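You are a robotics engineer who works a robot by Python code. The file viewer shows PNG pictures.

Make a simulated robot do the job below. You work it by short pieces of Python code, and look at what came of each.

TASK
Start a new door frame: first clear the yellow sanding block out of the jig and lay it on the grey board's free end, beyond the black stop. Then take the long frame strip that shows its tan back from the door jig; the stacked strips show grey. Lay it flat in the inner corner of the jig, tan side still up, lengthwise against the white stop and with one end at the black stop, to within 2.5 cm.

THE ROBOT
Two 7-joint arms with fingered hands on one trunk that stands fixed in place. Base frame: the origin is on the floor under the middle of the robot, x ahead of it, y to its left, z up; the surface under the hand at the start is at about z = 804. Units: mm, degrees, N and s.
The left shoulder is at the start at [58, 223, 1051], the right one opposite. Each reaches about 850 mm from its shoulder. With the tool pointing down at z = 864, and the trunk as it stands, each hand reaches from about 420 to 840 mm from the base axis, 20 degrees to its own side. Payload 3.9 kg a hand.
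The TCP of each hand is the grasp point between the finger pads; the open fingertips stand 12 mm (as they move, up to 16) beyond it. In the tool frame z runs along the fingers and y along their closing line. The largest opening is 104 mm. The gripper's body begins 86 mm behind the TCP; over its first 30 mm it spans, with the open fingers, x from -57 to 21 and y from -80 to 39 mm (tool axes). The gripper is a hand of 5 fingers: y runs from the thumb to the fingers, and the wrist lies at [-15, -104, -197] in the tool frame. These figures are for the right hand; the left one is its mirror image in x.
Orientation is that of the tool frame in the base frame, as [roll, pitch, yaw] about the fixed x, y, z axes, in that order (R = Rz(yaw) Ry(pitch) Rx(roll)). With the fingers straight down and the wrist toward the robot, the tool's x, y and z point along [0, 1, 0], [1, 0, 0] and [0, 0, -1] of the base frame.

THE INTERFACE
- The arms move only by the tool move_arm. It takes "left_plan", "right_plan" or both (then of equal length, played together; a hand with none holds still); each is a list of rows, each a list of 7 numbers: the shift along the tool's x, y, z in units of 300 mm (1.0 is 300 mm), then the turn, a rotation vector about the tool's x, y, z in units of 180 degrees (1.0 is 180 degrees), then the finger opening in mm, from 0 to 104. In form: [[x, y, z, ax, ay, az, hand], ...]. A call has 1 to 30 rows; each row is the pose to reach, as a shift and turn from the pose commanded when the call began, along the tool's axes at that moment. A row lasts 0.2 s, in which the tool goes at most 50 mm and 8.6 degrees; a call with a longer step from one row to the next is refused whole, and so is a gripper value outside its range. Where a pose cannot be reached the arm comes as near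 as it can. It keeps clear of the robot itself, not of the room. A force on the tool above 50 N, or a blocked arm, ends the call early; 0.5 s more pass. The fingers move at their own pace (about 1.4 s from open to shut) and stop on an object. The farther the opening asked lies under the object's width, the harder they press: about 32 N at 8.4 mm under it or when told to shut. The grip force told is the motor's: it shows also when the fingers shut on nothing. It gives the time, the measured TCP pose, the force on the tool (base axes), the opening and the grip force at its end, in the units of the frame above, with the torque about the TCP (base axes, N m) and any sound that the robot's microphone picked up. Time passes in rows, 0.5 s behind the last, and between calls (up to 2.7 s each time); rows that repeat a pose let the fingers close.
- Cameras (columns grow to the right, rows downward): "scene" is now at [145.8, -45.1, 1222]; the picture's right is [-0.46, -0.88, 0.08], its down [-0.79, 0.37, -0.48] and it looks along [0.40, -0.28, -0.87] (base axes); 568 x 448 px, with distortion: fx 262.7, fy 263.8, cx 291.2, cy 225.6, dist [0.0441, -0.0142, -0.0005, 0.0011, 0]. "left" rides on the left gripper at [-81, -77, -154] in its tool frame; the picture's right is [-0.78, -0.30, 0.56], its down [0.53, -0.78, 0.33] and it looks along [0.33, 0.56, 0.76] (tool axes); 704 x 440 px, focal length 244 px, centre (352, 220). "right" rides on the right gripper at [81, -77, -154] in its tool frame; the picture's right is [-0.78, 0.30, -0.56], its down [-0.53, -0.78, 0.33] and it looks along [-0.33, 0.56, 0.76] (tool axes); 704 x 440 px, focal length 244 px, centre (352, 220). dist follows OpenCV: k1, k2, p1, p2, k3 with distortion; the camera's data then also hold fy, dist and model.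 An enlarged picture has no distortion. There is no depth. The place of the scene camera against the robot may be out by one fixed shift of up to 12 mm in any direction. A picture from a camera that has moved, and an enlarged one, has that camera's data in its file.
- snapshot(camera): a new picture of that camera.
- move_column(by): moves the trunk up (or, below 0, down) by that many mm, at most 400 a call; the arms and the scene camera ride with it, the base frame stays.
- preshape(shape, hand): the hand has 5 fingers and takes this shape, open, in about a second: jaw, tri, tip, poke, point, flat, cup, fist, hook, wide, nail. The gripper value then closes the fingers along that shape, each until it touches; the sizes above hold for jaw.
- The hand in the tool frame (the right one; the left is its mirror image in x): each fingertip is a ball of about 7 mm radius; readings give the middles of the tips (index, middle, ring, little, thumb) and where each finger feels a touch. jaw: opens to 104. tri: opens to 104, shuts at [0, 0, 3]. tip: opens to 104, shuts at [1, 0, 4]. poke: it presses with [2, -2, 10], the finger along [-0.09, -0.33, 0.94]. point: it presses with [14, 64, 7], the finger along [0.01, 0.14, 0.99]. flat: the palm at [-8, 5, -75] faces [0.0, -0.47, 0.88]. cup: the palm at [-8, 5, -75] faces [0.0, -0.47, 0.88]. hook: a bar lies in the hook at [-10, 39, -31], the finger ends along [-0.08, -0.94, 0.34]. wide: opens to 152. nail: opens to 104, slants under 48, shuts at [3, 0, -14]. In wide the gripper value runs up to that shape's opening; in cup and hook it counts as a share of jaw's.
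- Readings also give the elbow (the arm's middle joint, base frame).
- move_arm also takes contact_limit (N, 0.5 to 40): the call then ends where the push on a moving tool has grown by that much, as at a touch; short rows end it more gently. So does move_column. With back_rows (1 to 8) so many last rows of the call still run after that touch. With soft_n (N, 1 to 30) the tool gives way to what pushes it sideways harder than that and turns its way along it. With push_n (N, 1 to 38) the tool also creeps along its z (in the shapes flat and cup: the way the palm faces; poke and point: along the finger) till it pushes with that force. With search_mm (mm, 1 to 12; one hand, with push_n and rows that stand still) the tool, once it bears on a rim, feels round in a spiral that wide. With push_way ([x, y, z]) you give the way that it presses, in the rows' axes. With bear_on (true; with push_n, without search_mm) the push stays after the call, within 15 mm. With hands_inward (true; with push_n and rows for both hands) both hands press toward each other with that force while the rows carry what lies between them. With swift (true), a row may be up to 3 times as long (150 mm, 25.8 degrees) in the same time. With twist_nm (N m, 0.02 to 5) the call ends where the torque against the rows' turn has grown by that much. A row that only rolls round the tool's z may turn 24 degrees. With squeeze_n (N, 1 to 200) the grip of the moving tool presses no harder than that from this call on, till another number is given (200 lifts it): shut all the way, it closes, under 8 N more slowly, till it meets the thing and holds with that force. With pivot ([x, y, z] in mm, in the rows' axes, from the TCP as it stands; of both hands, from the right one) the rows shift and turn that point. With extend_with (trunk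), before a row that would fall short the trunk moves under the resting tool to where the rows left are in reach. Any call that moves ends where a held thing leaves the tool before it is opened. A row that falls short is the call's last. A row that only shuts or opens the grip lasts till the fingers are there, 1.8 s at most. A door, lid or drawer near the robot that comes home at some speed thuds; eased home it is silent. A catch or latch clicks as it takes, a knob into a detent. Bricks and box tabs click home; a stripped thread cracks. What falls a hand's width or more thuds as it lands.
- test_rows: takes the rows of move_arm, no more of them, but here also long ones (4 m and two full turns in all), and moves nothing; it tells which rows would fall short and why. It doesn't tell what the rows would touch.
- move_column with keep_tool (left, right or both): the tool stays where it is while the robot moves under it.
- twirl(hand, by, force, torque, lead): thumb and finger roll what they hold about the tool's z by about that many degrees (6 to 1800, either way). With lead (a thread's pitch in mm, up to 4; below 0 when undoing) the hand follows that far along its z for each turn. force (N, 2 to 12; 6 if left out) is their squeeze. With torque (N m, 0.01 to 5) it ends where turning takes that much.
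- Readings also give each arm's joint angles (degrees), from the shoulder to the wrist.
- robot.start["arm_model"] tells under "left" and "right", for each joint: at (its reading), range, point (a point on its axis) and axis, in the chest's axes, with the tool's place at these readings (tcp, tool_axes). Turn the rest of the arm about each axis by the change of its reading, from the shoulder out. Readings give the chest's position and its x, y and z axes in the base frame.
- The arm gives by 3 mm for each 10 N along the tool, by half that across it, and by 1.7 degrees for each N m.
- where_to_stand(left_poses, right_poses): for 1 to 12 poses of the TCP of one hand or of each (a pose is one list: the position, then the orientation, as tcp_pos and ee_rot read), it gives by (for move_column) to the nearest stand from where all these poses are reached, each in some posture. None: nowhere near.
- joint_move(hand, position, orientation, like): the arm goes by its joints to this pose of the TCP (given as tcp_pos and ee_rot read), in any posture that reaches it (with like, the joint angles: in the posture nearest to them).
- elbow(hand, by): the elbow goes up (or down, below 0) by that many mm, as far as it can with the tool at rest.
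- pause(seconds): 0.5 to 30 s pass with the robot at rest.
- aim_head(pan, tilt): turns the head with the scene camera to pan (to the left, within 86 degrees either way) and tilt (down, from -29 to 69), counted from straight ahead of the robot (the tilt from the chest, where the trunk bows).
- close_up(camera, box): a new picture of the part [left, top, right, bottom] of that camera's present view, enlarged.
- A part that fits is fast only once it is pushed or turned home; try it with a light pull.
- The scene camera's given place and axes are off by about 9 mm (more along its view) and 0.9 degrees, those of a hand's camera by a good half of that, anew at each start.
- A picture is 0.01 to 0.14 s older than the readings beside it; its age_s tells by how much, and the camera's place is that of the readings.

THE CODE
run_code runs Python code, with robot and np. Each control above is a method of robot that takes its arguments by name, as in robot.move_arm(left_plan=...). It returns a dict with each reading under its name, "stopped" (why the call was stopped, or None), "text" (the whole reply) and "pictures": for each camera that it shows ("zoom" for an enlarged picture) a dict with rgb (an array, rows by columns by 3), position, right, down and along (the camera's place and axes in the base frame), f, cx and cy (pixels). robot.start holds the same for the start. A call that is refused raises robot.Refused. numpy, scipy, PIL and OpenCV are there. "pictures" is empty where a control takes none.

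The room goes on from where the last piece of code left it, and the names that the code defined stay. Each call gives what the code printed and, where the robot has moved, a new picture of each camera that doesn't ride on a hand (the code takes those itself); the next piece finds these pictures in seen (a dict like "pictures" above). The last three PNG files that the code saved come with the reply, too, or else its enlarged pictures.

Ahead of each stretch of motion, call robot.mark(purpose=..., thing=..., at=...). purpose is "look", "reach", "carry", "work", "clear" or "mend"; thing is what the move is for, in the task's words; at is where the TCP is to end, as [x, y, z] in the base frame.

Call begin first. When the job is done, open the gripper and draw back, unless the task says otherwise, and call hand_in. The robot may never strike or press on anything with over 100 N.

Request:
begin()

```text
The code runs in /workdir/runs/start0.
t: 0.0
left_tcp_pos: [495.8, -83.7, 1011.7]
left_ee_rot: [179.9, -0.1, 90.0]
left_ft_force: [0.5, -0.3, 0.7]
left_wrist_torque: [-0.01, -0.01, -0.01]
left_opening: 103.7
left_grip_force: 0.1
left_shape: jaw
left_fingertips: [[-5.6, 58.6, 2.9], [11.0, 59.5, 4.3], [28.7, 59.8, -0.3], [42.9, 56.8, -19.4], [1.0, -59.0, 1.6]]
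left_joint angles: [115.1, 4.6, -78.6, 91.5, -111.5, 99.4, -97.1]
left_elbow: [374.3, 229.6, 1142.1]
right_tcp_pos: [333.5, -376.3, 1092.9]
right_ee_rot: [-179.9, -0.1, 90.0]
right_ft_force: [-0.1, -0.6, 0.1]
right_wrist_torque: [0.0, -0.01, 0.0]
right_opening: 103.7
right_grip_force: 0.1
right_shape: jaw
right_fingertips: [[6.1, 58.2, 3.7], [-10.8, 59.4, 3.9], [-27.6, 58.8, 0.1], [-43.4, 57.0, -19.3], [-0.4, -59.2, 2.3]]
right_joint angles: [24.5, 95.4, 37.0, 122.4, 102.3, -99.8, 36.1]
right_elbow: [61.6, -548.7, 1096.8]
trunk travel left (down, up): [-175.0, 216.0]
chest position: [17.2, -3.0, 1058.2]
chest axes: [[0.9862, 0.0002, -0.1657], [0.0002, 1.0, 0.0025], [0.1657, -0.0025, 0.9862]]
head pan, tilt: [-27.9, 52.5]
at 0 s; pictures: scene
```

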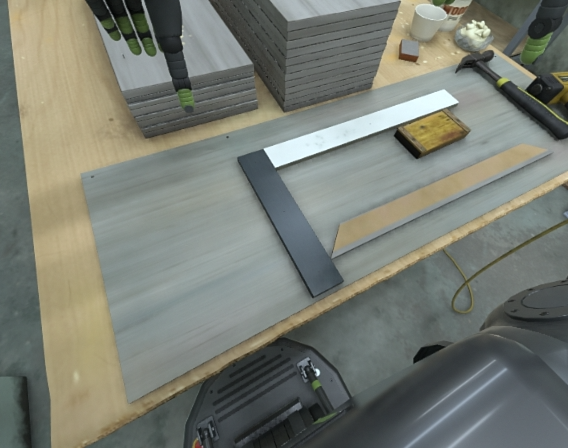

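```python
import numpy as np, json
from PIL import Image
s=robot.start
print(s.keys())
print({k:(v if k!='rgb' else v.shape) for k,v in s['pictures']['scene'].items()})
print(s['arm_model'])
Image.fromarray(s['pictures']['scene']['rgb']).resize((1704,1344),Image.LANCZOS).save('s0.png')
pl=robot.snapshot(camera='left'); pr=robot.snapshot(camera='right')
Image.fromarray(pl['pictures']['left']['rgb']).resize((1408,880),Image.LANCZOS).save('l0.png')
Image.fromarray(pr['pictures']['right']['rgb']).resize((1408,880),Image.LANCZOS).save('r0.png')
print(pl['text'])
print({k:(v if k!='rgb' else v.shape) for k,v in pr['pictures']['right'].items()})
```

```text
dict_keys(['stopped', 'text', 't', 'left_tcp_pos', 'left_ee_rot', 'left_ft_force', 'left_wrist_torque', 'left_opening', 'left_grip_force', 'left_shape', 'left_fingertips', 'left_joint angles', 'left_elbow', 'right_tcp_pos', 'right_ee_rot', 'right_ft_force', 'right_wrist_torque', 'right_opening', 'right_grip_force', 'right_shape', 'right_fingertips', 'right_joint angles', 'right_elbow', 'trunk travel left (down, up)', 'chest position', 'chest axes', 'head pan, tilt', 'pictures', 'arm_model'])
{'position': array([ 145.8,  -45.1, 1222. ]), 'right': array([-0.4616, -0.8839,  0.0753]), 'down': array([-0.7922,  0.3726, -0.4833]), 'along': array([ 0.3991, -0.2827, -0.8722]), 'f': 262.7, 'cx': 291.2, 'cy': 225.6, 'fy': 263.8, 'dist': array([ 0.0441, -0.0142, -0.0005,  0.0011,  0.    ]), 'model': 'radial', 'age_s': 0.044, 'rgb': (448, 568, 3)}
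{'left': {'at': [115.11, 4.64, -78.6, 91.47, -111.46, 99.38, -97.08], 'range': [[-66.0, 170.0], [-23.0, 147.0], [-147.0, 147.0], [2.0, 144.0], [-164.0, 164.0], [-115.0, 115.0], [-172.0, 172.0]], 'point': [[40.9, 156.2, 0.2], [40.9, 225.7, 0.0], [129.6, 233.7, 41.5], [336.4, 232.9, 142.6], [351.1, 139.4, 170.9], [343.8, -61.8, 212.9], [383.7, -62.0, 175.0]], 'axis': [[-0.0004, -1.0, 0.0025], [-0.4236, 0.0024, 0.9058], [-0.9029, -0.0815, -0.4221], [0.4297, -0.1994, -0.8807], [0.0355, 0.9783, -0.2042], [0.6826, 0.1255, 0.7199], [-0.726, 0.0033, 0.6877]], 'slides': [False, False, False, False, False, False, False], 'tcp': [479.5, -77.6, 35.7], 'tool_axes': [[0.0008, 1.0, -0.004], [0.9861, -0.0001, 0.1659], [0.1659, -0.0041, -0.9861]]}, 'right': {'at': [24.54, 95.4, 36.98, 122.4, 102.27, -99.76, 36.07], 'range': [[-66.0, 170.0], [-23.0, 147.0], [-147.0, 147.0], [2.0, 144.0], [-164.0, 164.0], [-115.0, 115.0], [-172.0, 172.0]], 'point': [[40.7, -150.9, 0.9], [40.7, -220.4, 1.1], [36.8, -318.2, 9.8], [37.4, -545.3, 47.5], [83.0, -505.1, 125.4], [170.4, -385.2, 267.8], [210.4, -385.4, 229.9]], 'axis': [[-0.0004, -1.0, 0.0025], [-0.91, -0.0007, -0.4145], [-0.0394, -0.9953, 0.0881], [-0.8771, 0.0767, 0.4741], [0.4253, 0.5828, 0.6924], [0.4046, -0.8068, 0.4306], [0.7258, -0.0032, -0.6879]], 'slides': [False, False, False, False, False, False, False], 'tcp': [306.1, -371.0, 90.5], 'tool_axes': [[0.0006, 1.0, -0.004], [0.9862, 0.0001, 0.1656], [0.1656, -0.0041, -0.9862]]}}
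taken
{'position': array([ 255.4, -295.4, 1247.5]), 'right': array([ 0.2955, -0.7765,  0.5565]), 'down': array([-0.7763, -0.5347, -0.3338]), 'along': array([ 0.5567, -0.3334, -0.7608]), 'f': 244.0, 'cx': 352.0, 'cy': 220.0, 'age_s': 0.032, 'rgb': (440, 704, 3)}
at 0 s; pictures: s0.png, l0.png, r0.png
```

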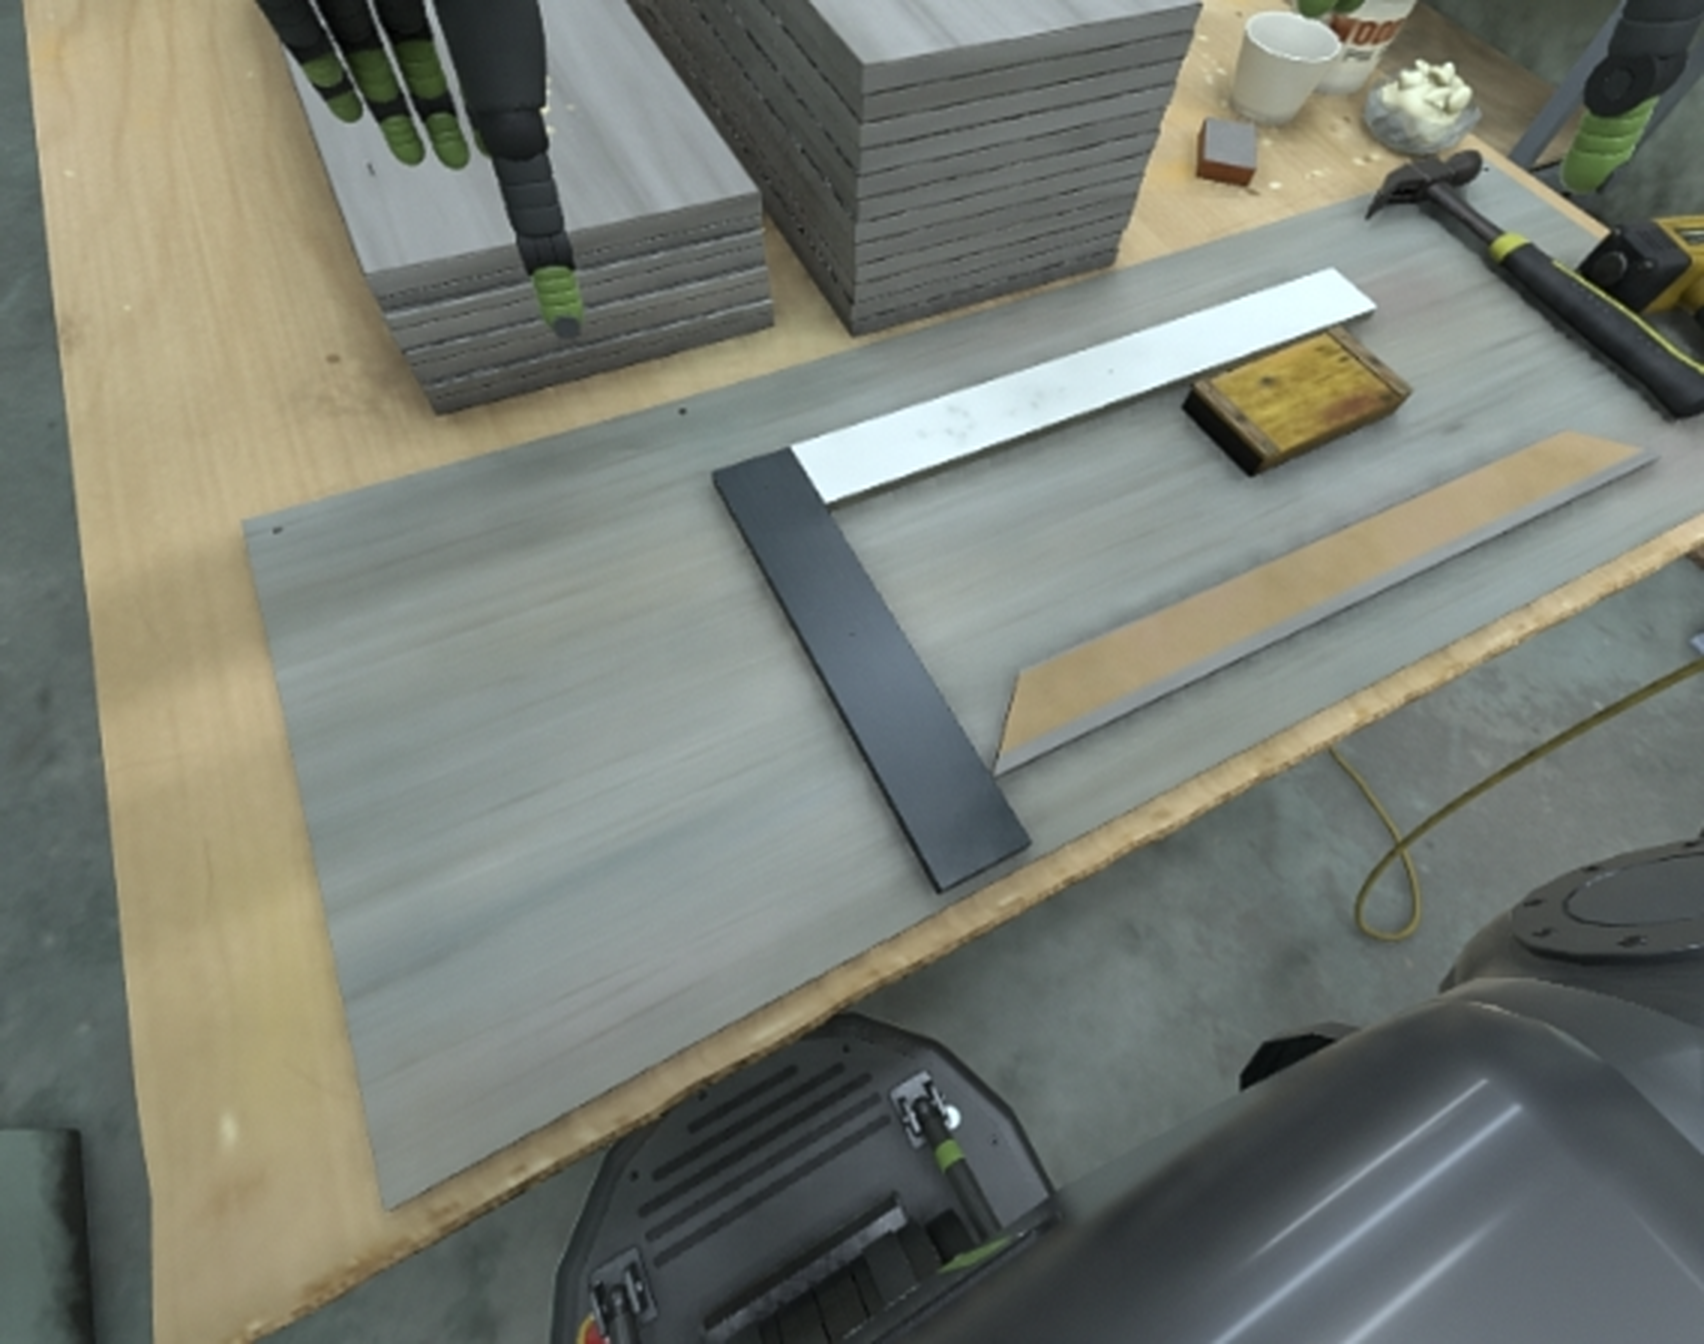

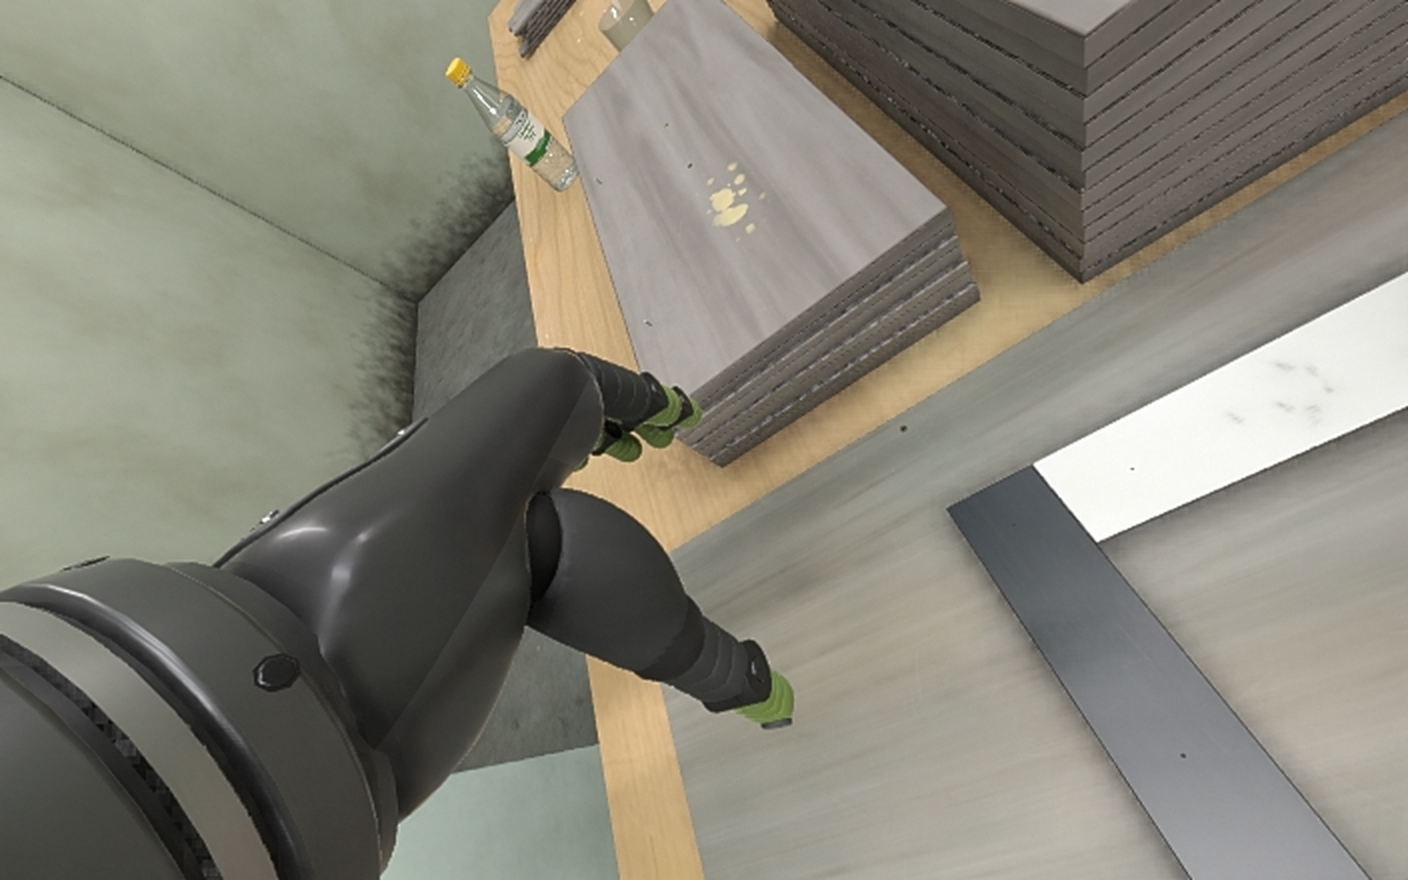

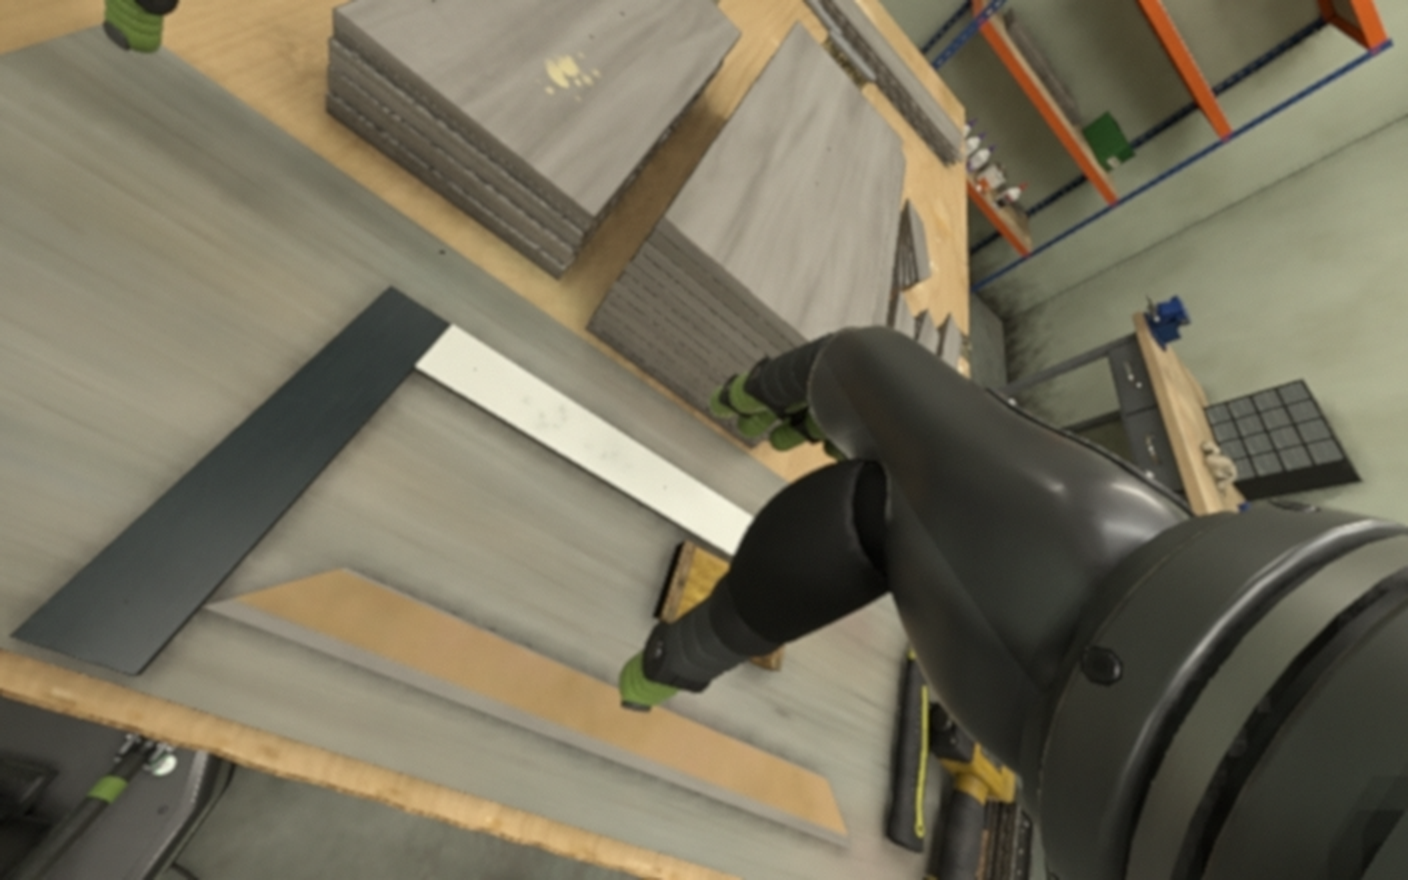

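```python
S0=s['pictures']['scene']; L0=pl['pictures']['left']; R0=pr['pictures']['right']
Z={}
for n,b in dict(blk=[380,75,490,175],se=[290,205,380,305],sr=[478,120,568,200]).items():
    r=robot.close_up(camera='scene',box=b); Z[n]=r['pictures']['zoom']
    print(n,{k:(v if k!='rgb' else v.shape) for k,v in Z[n].items()})
    Image.fromarray(Z[n]['rgb']).save(n+'.png')
```

```text
blk {'position': array([ 145.8,  -45.1, 1222. ]), 'right': array([-0.4616, -0.8839,  0.0753]), 'down': array([-0.7922,  0.3726, -0.4833]), 'along': array([ 0.3991, -0.2827, -0.8722]), 'f': 1196.1, 'cx': -356.8, 'cy': 670.7, 'age_s': 0.044, 'rgb': (447, 568, 3)}
se {'position': array([ 145.8,  -45.1, 1222. ]), 'right': array([-0.4616, -0.8839,  0.0753]), 'down': array([-0.7922,  0.3726, -0.4833]), 'along': array([ 0.3991, -0.2827, -0.8722]), 'f': 1181.6, 'cx': 88.1, 'cy': 92.3, 'age_s': 0.044, 'rgb': (447, 568, 3)}
sr {'position': array([ 145.8,  -45.1, 1222. ]), 'right': array([-0.4616, -0.8839,  0.0753]), 'down': array([-0.7922,  0.3726, -0.4833]), 'along': array([ 0.3991, -0.2827, -0.8722]), 'f': 1503.4, 'cx': -1003.5, 'cy': 587.0, 'age_s': 0.044, 'rgb': (447, 568, 3)}
at 0 s; pictures: blk.png, se.png, sr.png
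```

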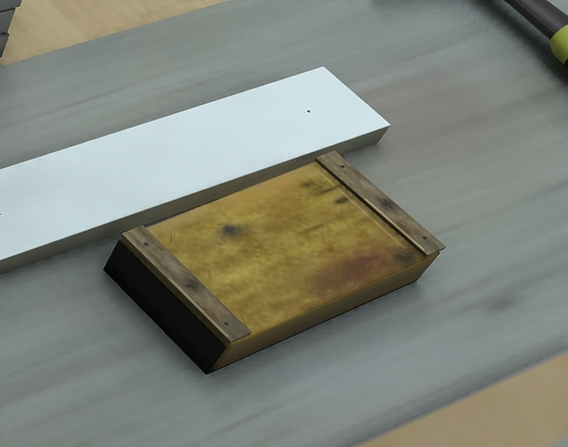

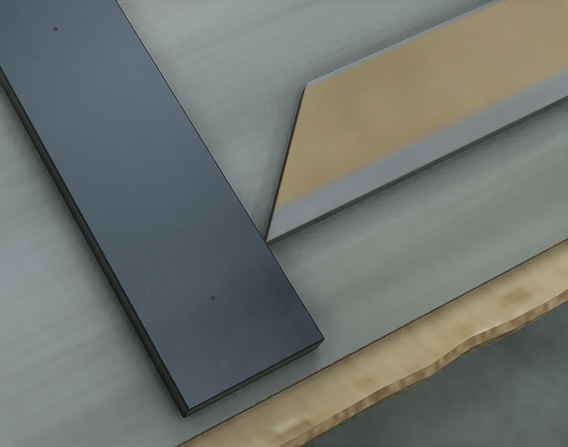

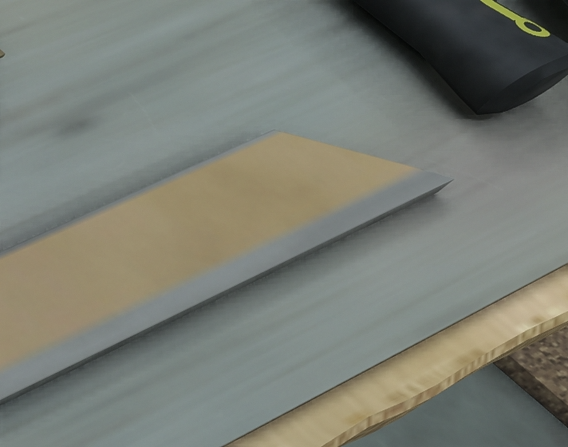

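```python
import cv2
def ray(P,u,v):
    if 'dist' in P and P.get('dist') is not None:
        K=np.array([[P['f'],0,P['cx']],[0,P.get('fy',P['f']),P['cy']],[0,0,1]])
        x,y=cv2.undistortPoints(np.array([[[u,v]]],float),K,np.array(P['dist']))[0,0]
    else:
        x,y=(u-P['cx'])/P['f'],(v-P['cy'])/P['f']
    d=x*np.array(P['right'])+y*np.array(P['down'])+np.array(P['along'])
    return np.array(P['position'],float),d/np.linalg.norm(d)
def onz(P,u,v,z):
    o,d=ray(P,u,v); return o+d*(z-o[2])/d[2]
def tri(*obs):
    A=np.zeros((3,3));b=np.zeros(3);rs=[]
    for P,u,v in obs:
        o,d=ray(P,u,v);M=np.eye(3)-np.outer(d,d);A+=M;b+=M@o;rs.append((o,M))
    p=np.linalg.solve(A,b)
    return p.round(1),[round(float(np.linalg.norm(M@(p-o))),1) for o,M in rs]
def proj(P,p):
    q=np.array(p,float)-P['position']; x=q@P['right'];y=q@P['down'];z=q@P['along']
    if P.get('dist') is not None:
        K=np.array([[P['f'],0,P['cx']],[0,P.get('fy',P['f']),P['cy']],[0,0,1]])
        return cv2.projectPoints(np.array([[x,y,z]]),np.zeros(3),np.zeros(3),K,np.array(P['dist']))[0][0,0]
    return np.array([P['cx']+P['f']*x/z,P['cy']+P['f']*y/z])
def S(u,v): return (S0,(u+.5)/3-.5,(v+.5)/3-.5)
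def L(u,v): return (L0,(u+.5)/2-.5,(v+.5)/2-.5)
def R(u,v): return (R0,(u+.5)/2-.5,(v+.5)/2-.5)
print('black far-left top',tri(S(713,472),L(947,509),R(391,287)))
print('black/white far',tri(S(790,447),L(1032,464),R(452,324)))
print('inner corner top',tri(S(828,503),L(1098,541),R(416,366)))
print('hole',tri(S(682,411),L(903,428),R(442,252)))
print('stack corner bottom',tri(S(853,336),L(1083,283),R(587,328)))
print('stack1 corner bottom',tri(S(773,325),L(980,299),R(560,277)))
print('stack1 corner top',tri(S(760,190),L(947,206),R(594,217)))
print('strip tip',tri(S(996,773),R(207,606)))
print('strip short l',tri(S(1020,670),R(345,568)))
print('strip short r',tri(S(1570,430),R(826,777)))
print('strip tip r',tri(S(1660,456),R(848,836)))
print('black near',tri(S(940,890),R(12,636)),tri(S(1031,843),R(139,674)))
print('stack2 top', tri(S(863,65),L(1086,36),R(664,217)))
for n,b in dict(rb=[300,240,420,350],rs=[60,250,220,350]).items():
    r=robot.close_up(camera='right',box=b); Z[n]=r['pictures']['zoom']
    Image.fromarray(Z[n]['rgb']).save(n+'.png')
r=robot.close_up(camera='left',box=[460,200,620,300]); Z['lc']=r['pictures']['zoom']
Image.fromarray(Z['lc']['rgb']).save('lc.png')
```

```text
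black far-left top (array([ 515.3, -153.4,  816.6]), [3.2, 3.1, 0.1])
black/white far (array([ 514.8, -209.2,  819.4]), [2.8, 3.3, 0.8])
inner corner top (array([ 460.7, -210.7,  819.2]), [1.9, 2.5, 1.1])
hole (array([ 585.9, -158.2,  806.9]), [3.8, 4.1, 0.5])
stack corner bottom (array([ 609.3, -306.7,  809.6]), [3.2, 3.1, 1.8])
stack1 corner bottom (array([ 643.1, -254.7,  811. ]), [3.8, 4.4, 2.6])
stack1 corner top (array([ 652.7, -253.7,  903.7]), [4.0, 3.0, 1.1])
strip tip (array([ 251.6, -212. ,  810.4]), [1.5, 1.5])
strip short l (array([ 301.9, -261.4,  810.3]), [0.9, 0.9])
strip short r (array([ 299.9, -752.6,  814.7]), [4.2, 4.2])
strip tip r (array([ 256.3, -805.2,  807.3]), [7.2, 7.2])
black near (array([ 209. , -151.2,  807.9]), [1.2, 1.2]) (array([ 209.5, -208.8,  807.4]), [1.9, 1.9])
stack2 top (array([ 609.8, -303.5,  986.1]), [3.7, 2.9, 1.5])
at 0 s; pictures: rb.png, rs.png, lc.png
```

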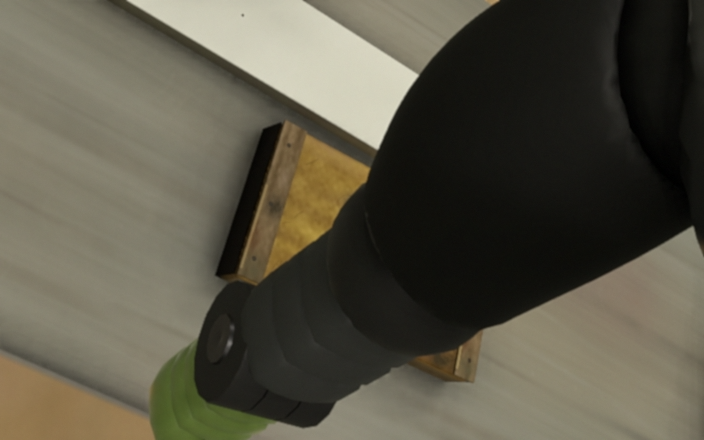

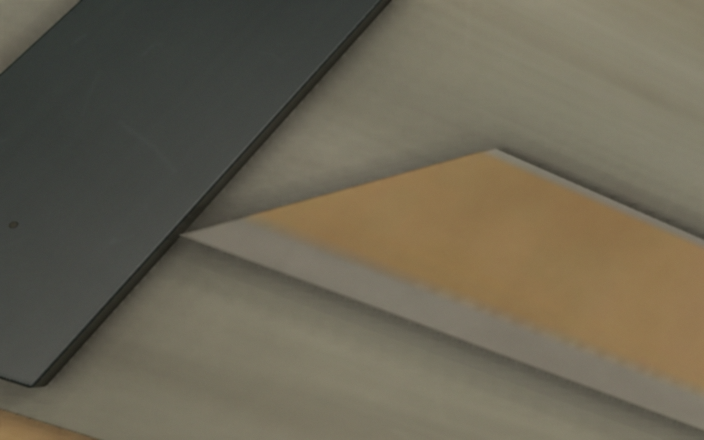

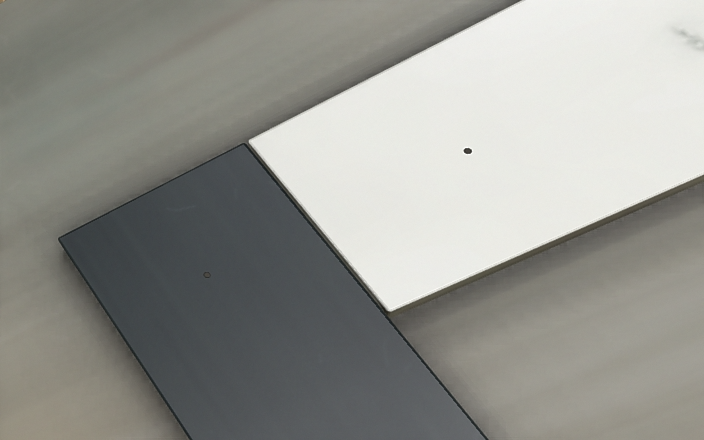

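```python
def zoom(cam,b,n):
    r=robot.close_up(camera=cam,box=b); Z[n]=r['pictures']['zoom']
    Image.fromarray(Z[n]['rgb']).save(n+'.png'); return Z[n]
zoom('scene',[215,120,310,195],'sc')
zoom('right',[160,110,290,200],'rc')
zoom('right',[360,360,480,435],'rr')
```

```text
at 0 s; pictures: sc.png, rc.png, rr.png
```

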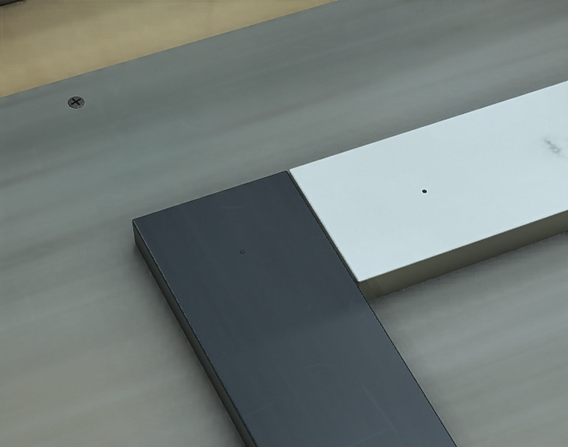

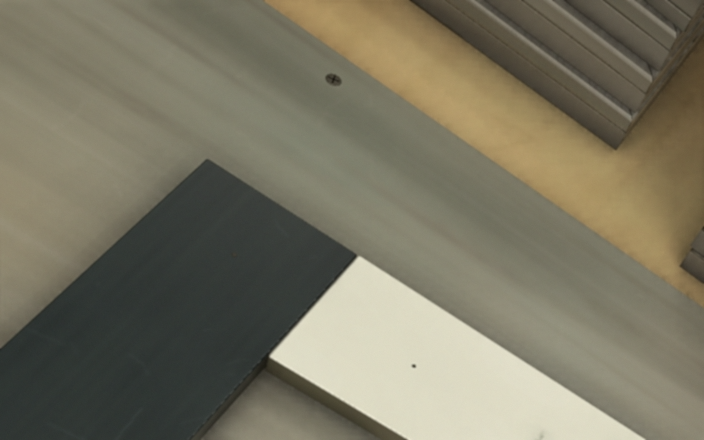

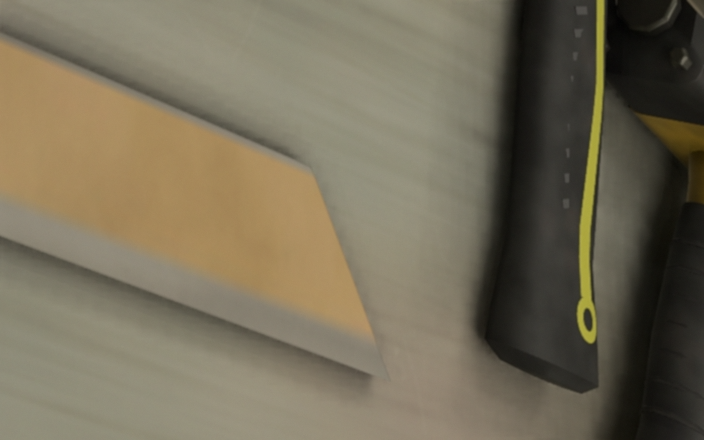

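```python
zoom('right',[0,270,120,345],'rn')
zoom('left',[540,330,704,440],'ln')
zoom('scene',[440,30,568,150],'sh')
```

```text
at 0 s; pictures: rn.png, ln.png, sh.png
```

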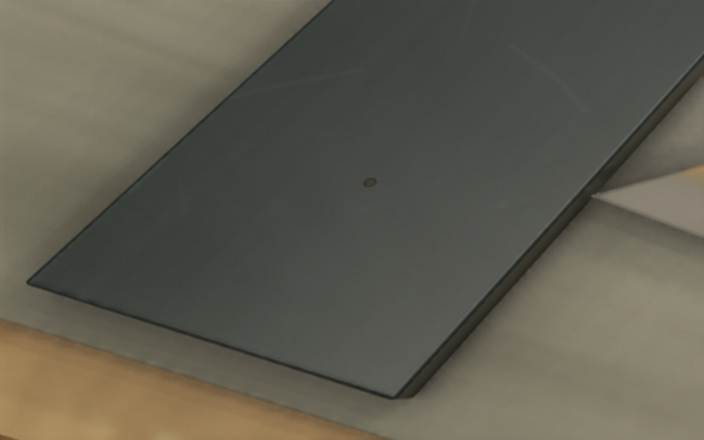

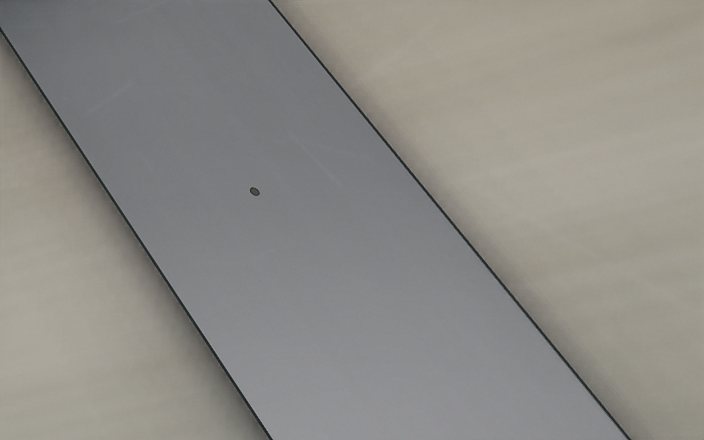

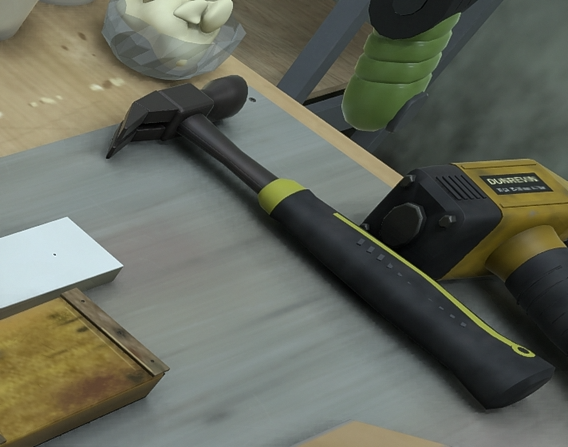

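```python
from scipy.optimize import least_squares
from scipy.spatial.transform import Rotation as Rot
# observations: name -> list (cam, picture, u, v)
O={
'screw':[('s',Z['sc'],75.5,102),('r',Z['rc'],333,79.5),('l',)+L(903,428)],
'bk_fl':[('s',Z['sc'],133,220),('r',Z['rc'],207,159),('l',Z['lc'],58,239)],
'wh_fl':[('s',Z['sc'],290,170),('r',Z['rc'],358,256),('l',Z['lc'],249,141)],
'wh_in':[('s',Z['sc'],359,281),('r',Z['rc'],270,356),('l',Z['lc'],389,311)],
'wh_dot':[('s',Z['sc'],424,191),('r',Z['rc'],413.5,366),('l',Z['lc'],467.5,151)],
'bk_dot1':[('s',Z['sc'],241.5,252.5),('l',Z['lc'],206.5,274.5)],
'bk_dot2':[('s',Z['se'],55,29),('l',Z['ln'],254.5,191.5)],
'bk_dot3':[('s',Z['se'],212.5,298),('r',Z['rn'],370,182.5)],
'bk_nl':[('s',Z['se'],187,411),('r',Z['rn'],27,283)],
'bk_nr':[('s',Z['se'],324,340),('r',Z['rn'],395,397)],
'st_tipL':[('s',Z['se'],266.5,241),('r',Z['rs'],180,235)],
'st_shL':[('s',Z['se'],307,84),('r',Z['rs'],497,149)],
'st_shR':[('s',Z['sr'],275,130),('r',Z['rr'],311,167)],
'st_tipR':[('s',Z['sr'],453,180),('r',Z['rr'],388,379)],
'b_FLt':[('s',Z['blk'],122,235),('r',Z['rb'],285,121)],
'b_NRt':[('s',Z['blk'],445,248),('r',Z['rb'],474,381)],
'b_NLb':[('s',Z['blk'],207,374),('r',Z['rb'],216,275)],
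'b_FLb':[('s',Z['blk'],103,269),('r',Z['rb'],263,129)],
'stk2b':[('s',)+S(853,336),('l',)+L(1083,283),('r',Z['rc'],681,266)],
'stk1b':[('s',)+S(773,325),('l',)+L(980,299),('r',Z['rc'],616,149)],
'stk2t':[('s',)+S(863,65),('l',)+L(1086,36),('r',)+R(664,217)],
'stk1t':[('s',)+S(760,190),('l',)+L(947,206),('r',)+R(594,217)],
}
names=list(O); cams=['s','l','r']
def cray(c,P,u,v,C):
    o,d=ray(P,u,v); k=C[cams.index(c)]
    return o+k[:3], Rot.from_rotvec(np.radians(k[3:])).apply(d)
X0=np.array([tri(*[o[1:] for o in O[n]])[0] for n in names])
top=['bk_fl','bk_dot1','bk_dot2','bk_dot3','bk_nl','bk_nr']; wtop=['wh_fl','wh_in','wh_dot']; stp=['st_tipL','st_shL','st_shR','st_tipR']
def res(x,usez=True):
    C=x[:18].reshape(3,6); X=x[18:].reshape(-1,3); r=[]
    for n,p in zip(names,X):
        for c,P,u,v in O[n]:
            o,d=cray(c,P,u,v,C); q=p-o; dist=np.linalg.norm(q)
            sig=(1.5 if P['f']>500 else 0.6)/P['f']
            r+=list((q/dist-d)/sig)
    r+=list(C[0,:3]/7)+list(C[0,3:]/.55)+list(C[1:,:3].ravel()/3)+list(C[1:,3:].ravel()/.3)
    g=lambda l:np.array([X[names.index(n),2] for n in l])
    for l in (top,wtop,stp,['b_FLt','b_NRt']): r+=list((g(l)-g(l).mean())/.3)
    b=g(['screw','b_NLb','b_FLb']); r+=list((b-b.mean())/.7)
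    if usez: r.append((b.mean()-804)/2)
    return np.array(r)
for usez in (False,True):
    sol=least_squares(res,np.r_[np.zeros(18),X0.ravel()],args=(usez,))
    C=sol.x[:18].reshape(3,6); X=dict(zip(names,sol.x[18:].reshape(-1,3)))
    print(C.round(2),sol.cost)
    for n in names: print(n,X[n].round(1))
def conz(c,P,u,v,z):
    o,d=cray(c,P,u,v,C); return (o+d*(z-o[2])/d[2]).round(1)
```

```text
[[ 7.44 -4.77 -4.43 -0.13  0.35 -0.1 ]
 [ 1.27  1.46  0.98 -0.04  0.07  0.26]
 [-2.64 -0.58 -0.17  0.02 -0.13 -0.2 ]] 7.03876951051222
screw [ 585.1 -160.1  806.2]
bk_fl [ 514.6 -154.6  818.1]
wh_fl [ 514.3 -211.3  818.6]
wh_in [ 461.  -211.4  818.6]
wh_dot [ 487.4 -249.1  818.6]
bk_dot1 [ 487.6 -181.7  818.1]
bk_dot2 [ 363.9 -181.6  818.1]
bk_dot3 [ 239.9 -181.5  818.2]
bk_nl [ 209.4 -153.8  818.1]
bk_nr [ 209.5 -209.7  818.1]
st_tipL [ 250.5 -211.7  815.3]
st_shL [ 300.7 -262.6  815.2]
st_shR [ 300.2 -750.5  815.2]
st_tipR [ 249.9 -799.9  815.2]
b_FLt [ 443.8 -502.   827.9]
b_NRt [ 371.6 -654.1  827.9]
b_NLb [ 366.8 -504.9  806.3]
b_FLb [ 443.7 -501.9  806.3]
stk2b [ 611.  -308.6  804.9]
stk1b [ 645.9 -257.4  803.9]
stk2t [ 614.8 -306.5  981.1]
stk1t [ 656.6 -255.6  899.3]
[[ 6.77 -4.   -4.52 -0.13  0.36 -0.1 ]
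 [ 1.64  1.62  0.63 -0.03  0.06  0.26]
 [-2.88 -0.89 -0.16  0.01 -0.12 -0.2 ]] 7.083806275472039
screw [ 586.4 -159.9  804.1]
bk_fl [ 515.5 -154.3  816.2]
wh_fl [ 515.2 -211.3  816.7]
wh_in [ 461.6 -211.4  816.6]
wh_dot [ 488.1 -249.2  816.7]
bk_dot1 [ 488.3 -181.6  816.2]
bk_dot2 [ 364.1 -181.5  816.2]
bk_dot3 [ 239.5 -181.3  816.2]
bk_nl [ 208.9 -153.6  816.1]
bk_nr [ 209.  -209.7  816.2]
st_tipL [ 250.2 -211.7  813.3]
st_shL [ 300.6 -262.8  813.2]
st_shR [ 300.2 -753.1  813.3]
st_tipR [ 249.6 -802.6  813.3]
b_FLt [ 444.4 -503.3  826. ]
b_NRt [ 371.9 -656.2  826. ]
b_NLb [ 367.  -506.3  804.2]
b_FLb [ 444.3 -503.3  804.2]
stk2b [ 612.4 -309.1  802.8]
stk1b [ 647.4 -257.6  801.8]
stk2t [ 616.1 -306.9  979.9]
stk1t [ 658.2 -255.8  897.7]
at 0 s; pictures: none, as the robot has not moved
```

```python
B=Z['blk']
for n,(u,v,z) in dict(FLt=(122,235,826),FRt=(336,151,826),NRt=(445,248,826),NLt=(233,341,826),NLb=(207,374,804),FLb=(103,269,804),NRb=(418,280,804),whR_far=(323,67,816.5),whR_near=(390,125,816.5),whR_nb=(377,142,804)).items():
    print(n,conz('s',B,u,v,z))
for n,(u,v) in dict(bFL=(243,520),bNL=(390,1210),bFR=(1478,150)).items():
    print(n,conz('s',*S(u,v),804))
print('hammer',conz('s',Z['sh'],490,408,806),conz('s',Z['sh'],107,158,806))
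def cproj(c,P,pts):
    k=C[cams.index(c)]
    q=Rot.from_rotvec(np.radians(k[3:])).inv().apply(pts-(P['position']+k[:3]))
    q=np.c_[q@P['right'],q@P['down'],q@P['along']]
    K=np.array([[P['f'],0,P['cx']],[0,P.get('fy',P['f']),P['cy']],[0,0,1]])
    return cv2.projectPoints(q,np.zeros(3),np.zeros(3),K,np.array(P['dist']) if P.get('dist') is not None else np.zeros(5))[0][:,0]
def topview(c,P,z,xr=(150,750),yr=(-1100,300),sc=1.0,fn='top.png'):
    xs=np.arange(xr[1],xr[0],-1/sc); ys=np.arange(yr[1],yr[0],-1/sc)
    XX,YY=np.meshgrid(xs,ys,indexing='ij')
    uv=cproj(c,P,np.c_[XX.ravel(),YY.ravel(),np.full(XX.size,z)]).reshape(*XX.shape,2).astype(np.float32)
    im=cv2.remap(P['rgb'],uv[...,0],uv[...,1],cv2.INTER_CUBIC).copy()
    for x in range((xr[0]//100+1)*100,xr[1],100):
        r_=int((xr[1]-x)*sc); cv2.line(im,(0,r_),(im.shape[1],r_),(255,0,0),1); cv2.putText(im,str(x),(2,r_-2),0,.45,(255,255,0),1)
    for y in range((yr[0]//100+1)*100,yr[1],100):
        c_=int((yr[1]-y)*sc); cv2.line(im,(c_,0),(c_,im.shape[0]),(255,0,0),1); cv2.putText(im,str(y),(c_+2,12),0,.45,(255,255,0),1)
    Image.fromarray(im).save(fn)
topview('s',S0,810)
```

```text
FLt [ 444.3 -503.5  826. ]
FRt [ 449.9 -655.1  826. ]
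NRt [ 371.3 -656.   826. ]
NLt [ 366.6 -508.1  826. ]
NLb [ 367.  -506.8  804. ]
FLb [ 444.7 -503.6  804. ]
NRb [ 371.8 -657.4  804. ]
whR_far [ 515.7 -715.8  816.5]
whR_near [ 461.7 -716.   816.5]
whR_nb [ 463.1 -718.1  804. ]
bFL [599.2 115.3 804. ]
bNL [202.4 114.8 804. ]
bFR [  613.9 -1015.7   804. ]
hammer [ 271.5 -864.7  806. ] [ 567.2 -814.3  806. ]
at 0 s; pictures: top.png
```

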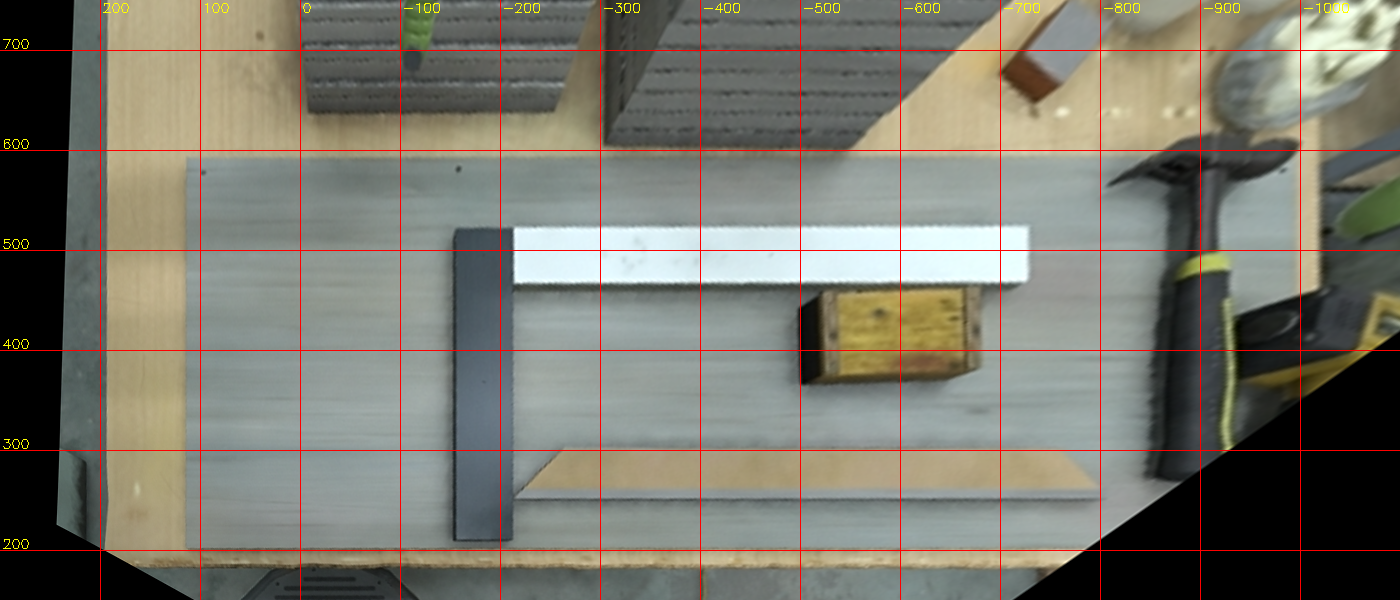

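```python
def RM(rpy): return Rot.from_euler('xyz',rpy,degrees=True)
def down(yaw,tilt=0,side=0):
    # tilt>0: fingers lean toward the tool's +y (away from the robot)
    return RM([180,0,yaw])*Rot.from_euler('x',-tilt,degrees=True)*Rot.from_euler('y',side,degrees=True)
cmd={h:(np.array(s[h+'_tcp_pos'],float),RM(s[h+'_ee_rot'])) for h in ('left','right')}
def rows_of(h,poses,base=None):
    p0,R0_=base or cmd[h]; out=[]
    for p,R_,g in poses:
        out.append([*(R0_.inv().apply(np.array(p,float)-p0)/300),*((R0_.inv()*R_).as_rotvec()/np.pi),float(g)])
    return [[float(v) for v in r] for r in out]
pre=[((410,-577,900),down(92),96),((408,-577,822),down(92),96),((400,-577,900),down(92),70)]
for tgt,yaw in [((330,-40),90),((330,-40),120),((400,-30),90),((400,-30),120),((450,-20),110),((360,-30),135)]:
    ps=pre+[((tgt[0],-300,900),down((92+yaw)/2),70),((*tgt,900),down(yaw),70),((*tgt,822),down(yaw),70)]
    r=robot.test_rows(right_plan=rows_of('right',ps)); print(tgt,yaw,r['text'])
ps=pre+[((275,-505,900),down(90),70),((275,-505,818),down(90),70),((275,-505,860),down(90),70),((420,-505,860),down(90),70),((435,-505,818),down(90),70)]
r=robot.test_rows(right_plan=rows_of('right',ps)); print(r)
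```

```text
(330, -40) 90 right hand would fall short: row 4, 5, 6 (row 4: joint 4 at its end (1 is at the shoulder); short by 47.0 mm and 0.0 degrees; another posture of the arm reaches the last pose; with extend_with the robot looks for a place from which the rows are in reach)
right fingertips at the last pose, as now bent (base frame): [[389.0, -34.0, 820.0], [390.0, -51.0, 819.0], [390.0, -68.0, 823.0], [388.0, -83.0, 842.0], [272.0, -40.0, 820.0]]
(330, -40) 120 right hand would fall short: row 4, 5, 6 (row 4: joint 4 at its end (1 is at the shoulder); short by 22.0 mm and 1.0 degrees; the last pose is in reach with the trunk moved by 50.0 mm; with extend_with the robot looks for a place from which the rows are in reach)
right fingertips at the last pose, as now bent (base frame): [[379.0, -5.0, 819.0], [388.0, -20.0, 819.0], [396.0, -34.0, 823.0], [402.0, -48.0, 842.0], [280.0, -69.0, 820.0]]
(400, -30) 90 every row is in reach
right fingertips at the last pose, as now bent (base frame): [[459.0, -24.0, 820.0], [460.0, -41.0, 819.0], [460.0, -58.0, 823.0], [458.0, -73.0, 842.0], [342.0, -30.0, 820.0]]
(400, -30) 120 every row is in reach
right fingertips at the last pose, as now bent (base frame): [[449.0, 5.0, 820.0], [458.0, -10.0, 819.0], [466.0, -24.0, 823.0], [472.0, -38.0, 842.0], [350.0, -59.0, 821.0]]
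(450, -20) 110 every row is in reach
right fingertips at the last pose, as now bent (base frame): [[504.0, 6.0, 820.0], [510.0, -10.0, 819.0], [516.0, -26.0, 823.0], [520.0, -40.0, 842.0], [396.0, -40.0, 821.0]]
(360, -30) 135 right hand would fall short: row 5 (row 5: joint 4 at its end (1 is at the shoulder); short by 192.0 mm and 15.0 degrees; another posture of the arm reaches the last pose; with extend_with the robot looks for a place from which the rows are in reach)
right fingertips at the last pose, as now bent (base frame): [[398.0, 16.0, 819.0], [411.0, 4.0, 818.0], [423.0, -8.0, 823.0], [432.0, -20.0, 842.0], [320.0, -71.0, 820.0]]
{'stopped': None, 'text': 'every row is in reach\nright fingertips at the last pose, as now bent (base frame): [[494.0, -499.0, 817.0], [495.0, -516.0, 816.0], [495.0, -533.0, 820.0], [493.0, -548.0, 839.0], [377.0, -505.0, 817.0]]', 'every row is in reach': '', 'right fingertips at the last pose, as now bent (base frame)': [[494.0, -499.0, 817.0], [495.0, -516.0, 816.0], [495.0, -533.0, 820.0], [493.0, -548.0, 839.0], [377.0, -505.0, 817.0]], 'pictures': {}}
at 0 s; pictures: scene
```

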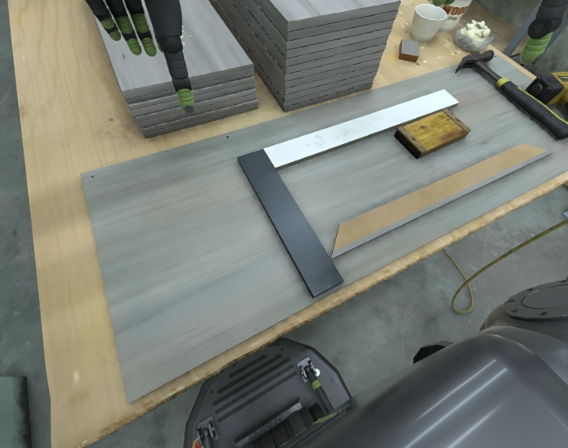

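```python
from scipy.spatial.transform import Slerp
def bez(P,t):
    P=[np.array(p,float) for p in P]
    while len(P)>1: P=[a*(1-t)+b*t for a,b in zip(P[:-1],P[1:])]
    return P[0]
def ease(n,a=.3,b=.3):
    t=(np.arange(400)+.5)/400
    v=np.ones(400)
    if a>0: v=np.minimum(v,np.sin(np.pi/2*np.clip(t/a,0,1)))
    if b>0: v=np.minimum(v,np.sin(np.pi/2*np.clip((1-t)/b,0,1)))
    c=np.r_[0,np.cumsum(v)]; c/=c[-1]
    return np.interp(np.arange(1,n+1)/n,np.linspace(0,1,401),c)
def along(pts,n,a=.3,b=.3):
    pts=np.array(pts); d=np.r_[0,np.cumsum(np.linalg.norm(np.diff(pts,axis=0),axis=1))]
    e=ease(n,a,b); return np.c_[[np.interp(e*d[-1],d,pts[:,i]) for i in range(3)]].T,e
def curve(P): return [bez(P,t) for t in np.linspace(0,1,100)]
def path(pts,R0_,R1_,g0,g1,n,a=.3,b=.3,rw=(0,1),gw=(0,1)):
    ps,e=along(pts,n,a,b); sl=Slerp([0,1],Rot.concatenate([R0_,R1_]))
    f=lambda x,w:float(np.clip((x-w[0])/(w[1]-w[0]),0,1))
    return [(p,sl(f(x,rw)),g0+(g1-g0)*f(x,gw)) for p,x in zip(ps,e)]
def brief(r,hs=('right',)):
    print('t',r['t'],'stopped:',r['stopped'])
    for h in hs:
        for k in r:
            if k.startswith(h+'_') and k!=h+'_shape': print('  ',k,r[k])
    for k in r:
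        if 'sound' in k or 'chest pos' in k: print('  ',k,r[k])
def go(right=None,left=None,**kw):
    a={}
    if right: a['right_plan']=rows_of('right',right)
    if left: a['left_plan']=rows_of('left',left)
    r=robot.move_arm(**a,**kw)
    for h,pl_ in (('right',right),('left',left)):
        if pl_:
            cmd[h]=(np.array(pl_[-1][0],float),pl_[-1][1]) if not r['stopped'] else (np.array(r[h+'_tcp_pos'],float),RM(r[h+'_ee_rot']))
    return r
p0,Rr=cmd['right']
ps=path(curve([p0,(360,-470,1050),(406,-577,960),(406,-577,862)]),Rr,down(92),104,90,12,gw=(0,.7))
print(np.round([np.linalg.norm(b[0]-a[0]) for a,b in zip(ps[:-1],ps[1:])]))
print(robot.test_rows(right_plan=rows_of('right',ps))['text'])
robot.mark(purpose='reach',thing='yellow sanding block',at=[406,-577,862])
r=go(right=ps); print(r['text'])
R1=robot.snapshot(camera='right')['pictures']['right']
Image.fromarray(R1['rgb']).resize((1408,880),Image.LANCZOS).save('r1.png')
zoom('scene',[370,40,500,175],'s1')
```

```text
[21. 31. 35. 35. 35. 35. 35. 35. 31. 21.  8.]
every row is in reach
right fingertips at the last pose, as now bent (base frame): [[465.0, -568.0, 861.0], [467.0, -585.0, 860.0], [467.0, -602.0, 864.0], [466.0, -617.0, 883.0], [348.0, -579.0, 861.0]]
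t: 3.6
left_tcp_pos: [495.6, -83.9, 1011.4]
left_ee_rot: [179.9, -0.1, 90.0]
left_ft_force: [-0.2, -0.1, 0.0]
left_wrist_torque: [0.01, -0.01, -0.01]
left_opening: 103.7
left_grip_force: 0.0
left_shape: jaw
left_fingertips: [[-5.6, 58.6, 2.9], [11.0, 59.5, 4.3], [28.7, 59.8, -0.3], [42.9, 56.8, -19.4], [1.0, -59.0, 1.6]]
left_joint angles: [114.8, 4.7, -78.8, 91.6, -111.6, 99.2, -97.0]
left_elbow: [369.9, 229.7, 1143.8]
right_tcp_pos: [407.8, -573.7, 863.7]
right_ee_rot: [-179.9, 0.1, 92.3]
right_ft_force: [-0.8, 0.6, 0.1]
right_wrist_torque: [0.04, 0.0, 0.0]
right_opening: 89.5
right_grip_force: 0.0
right_shape: jaw
right_fingertips: [[5.1, 52.0, 4.8], [-10.8, 51.4, 4.0], [-27.6, 52.8, 0.0], [-43.3, 50.8, -16.3], [-0.2, -52.8, 3.1]]
right_joint angles: [8.2, 58.2, 39.8, 98.3, 66.5, -91.2, -14.0]
right_elbow: [68.8, -506.6, 891.7]
right joints allow a turn about the tool's z of: [90.0, -80.0]
trunk travel left (down, up): [-175.0, 216.0]
chest position: [16.2, -2.9, 1059.1]
chest axes: [[0.9866, 0.0005, -0.1631], [0.0, 1.0, 0.0029], [0.1631, -0.0028, 0.9866]]
head pan, tilt: [-27.9, 52.5]
at 4 s; pictures: scene, r1.png, s1.png
```

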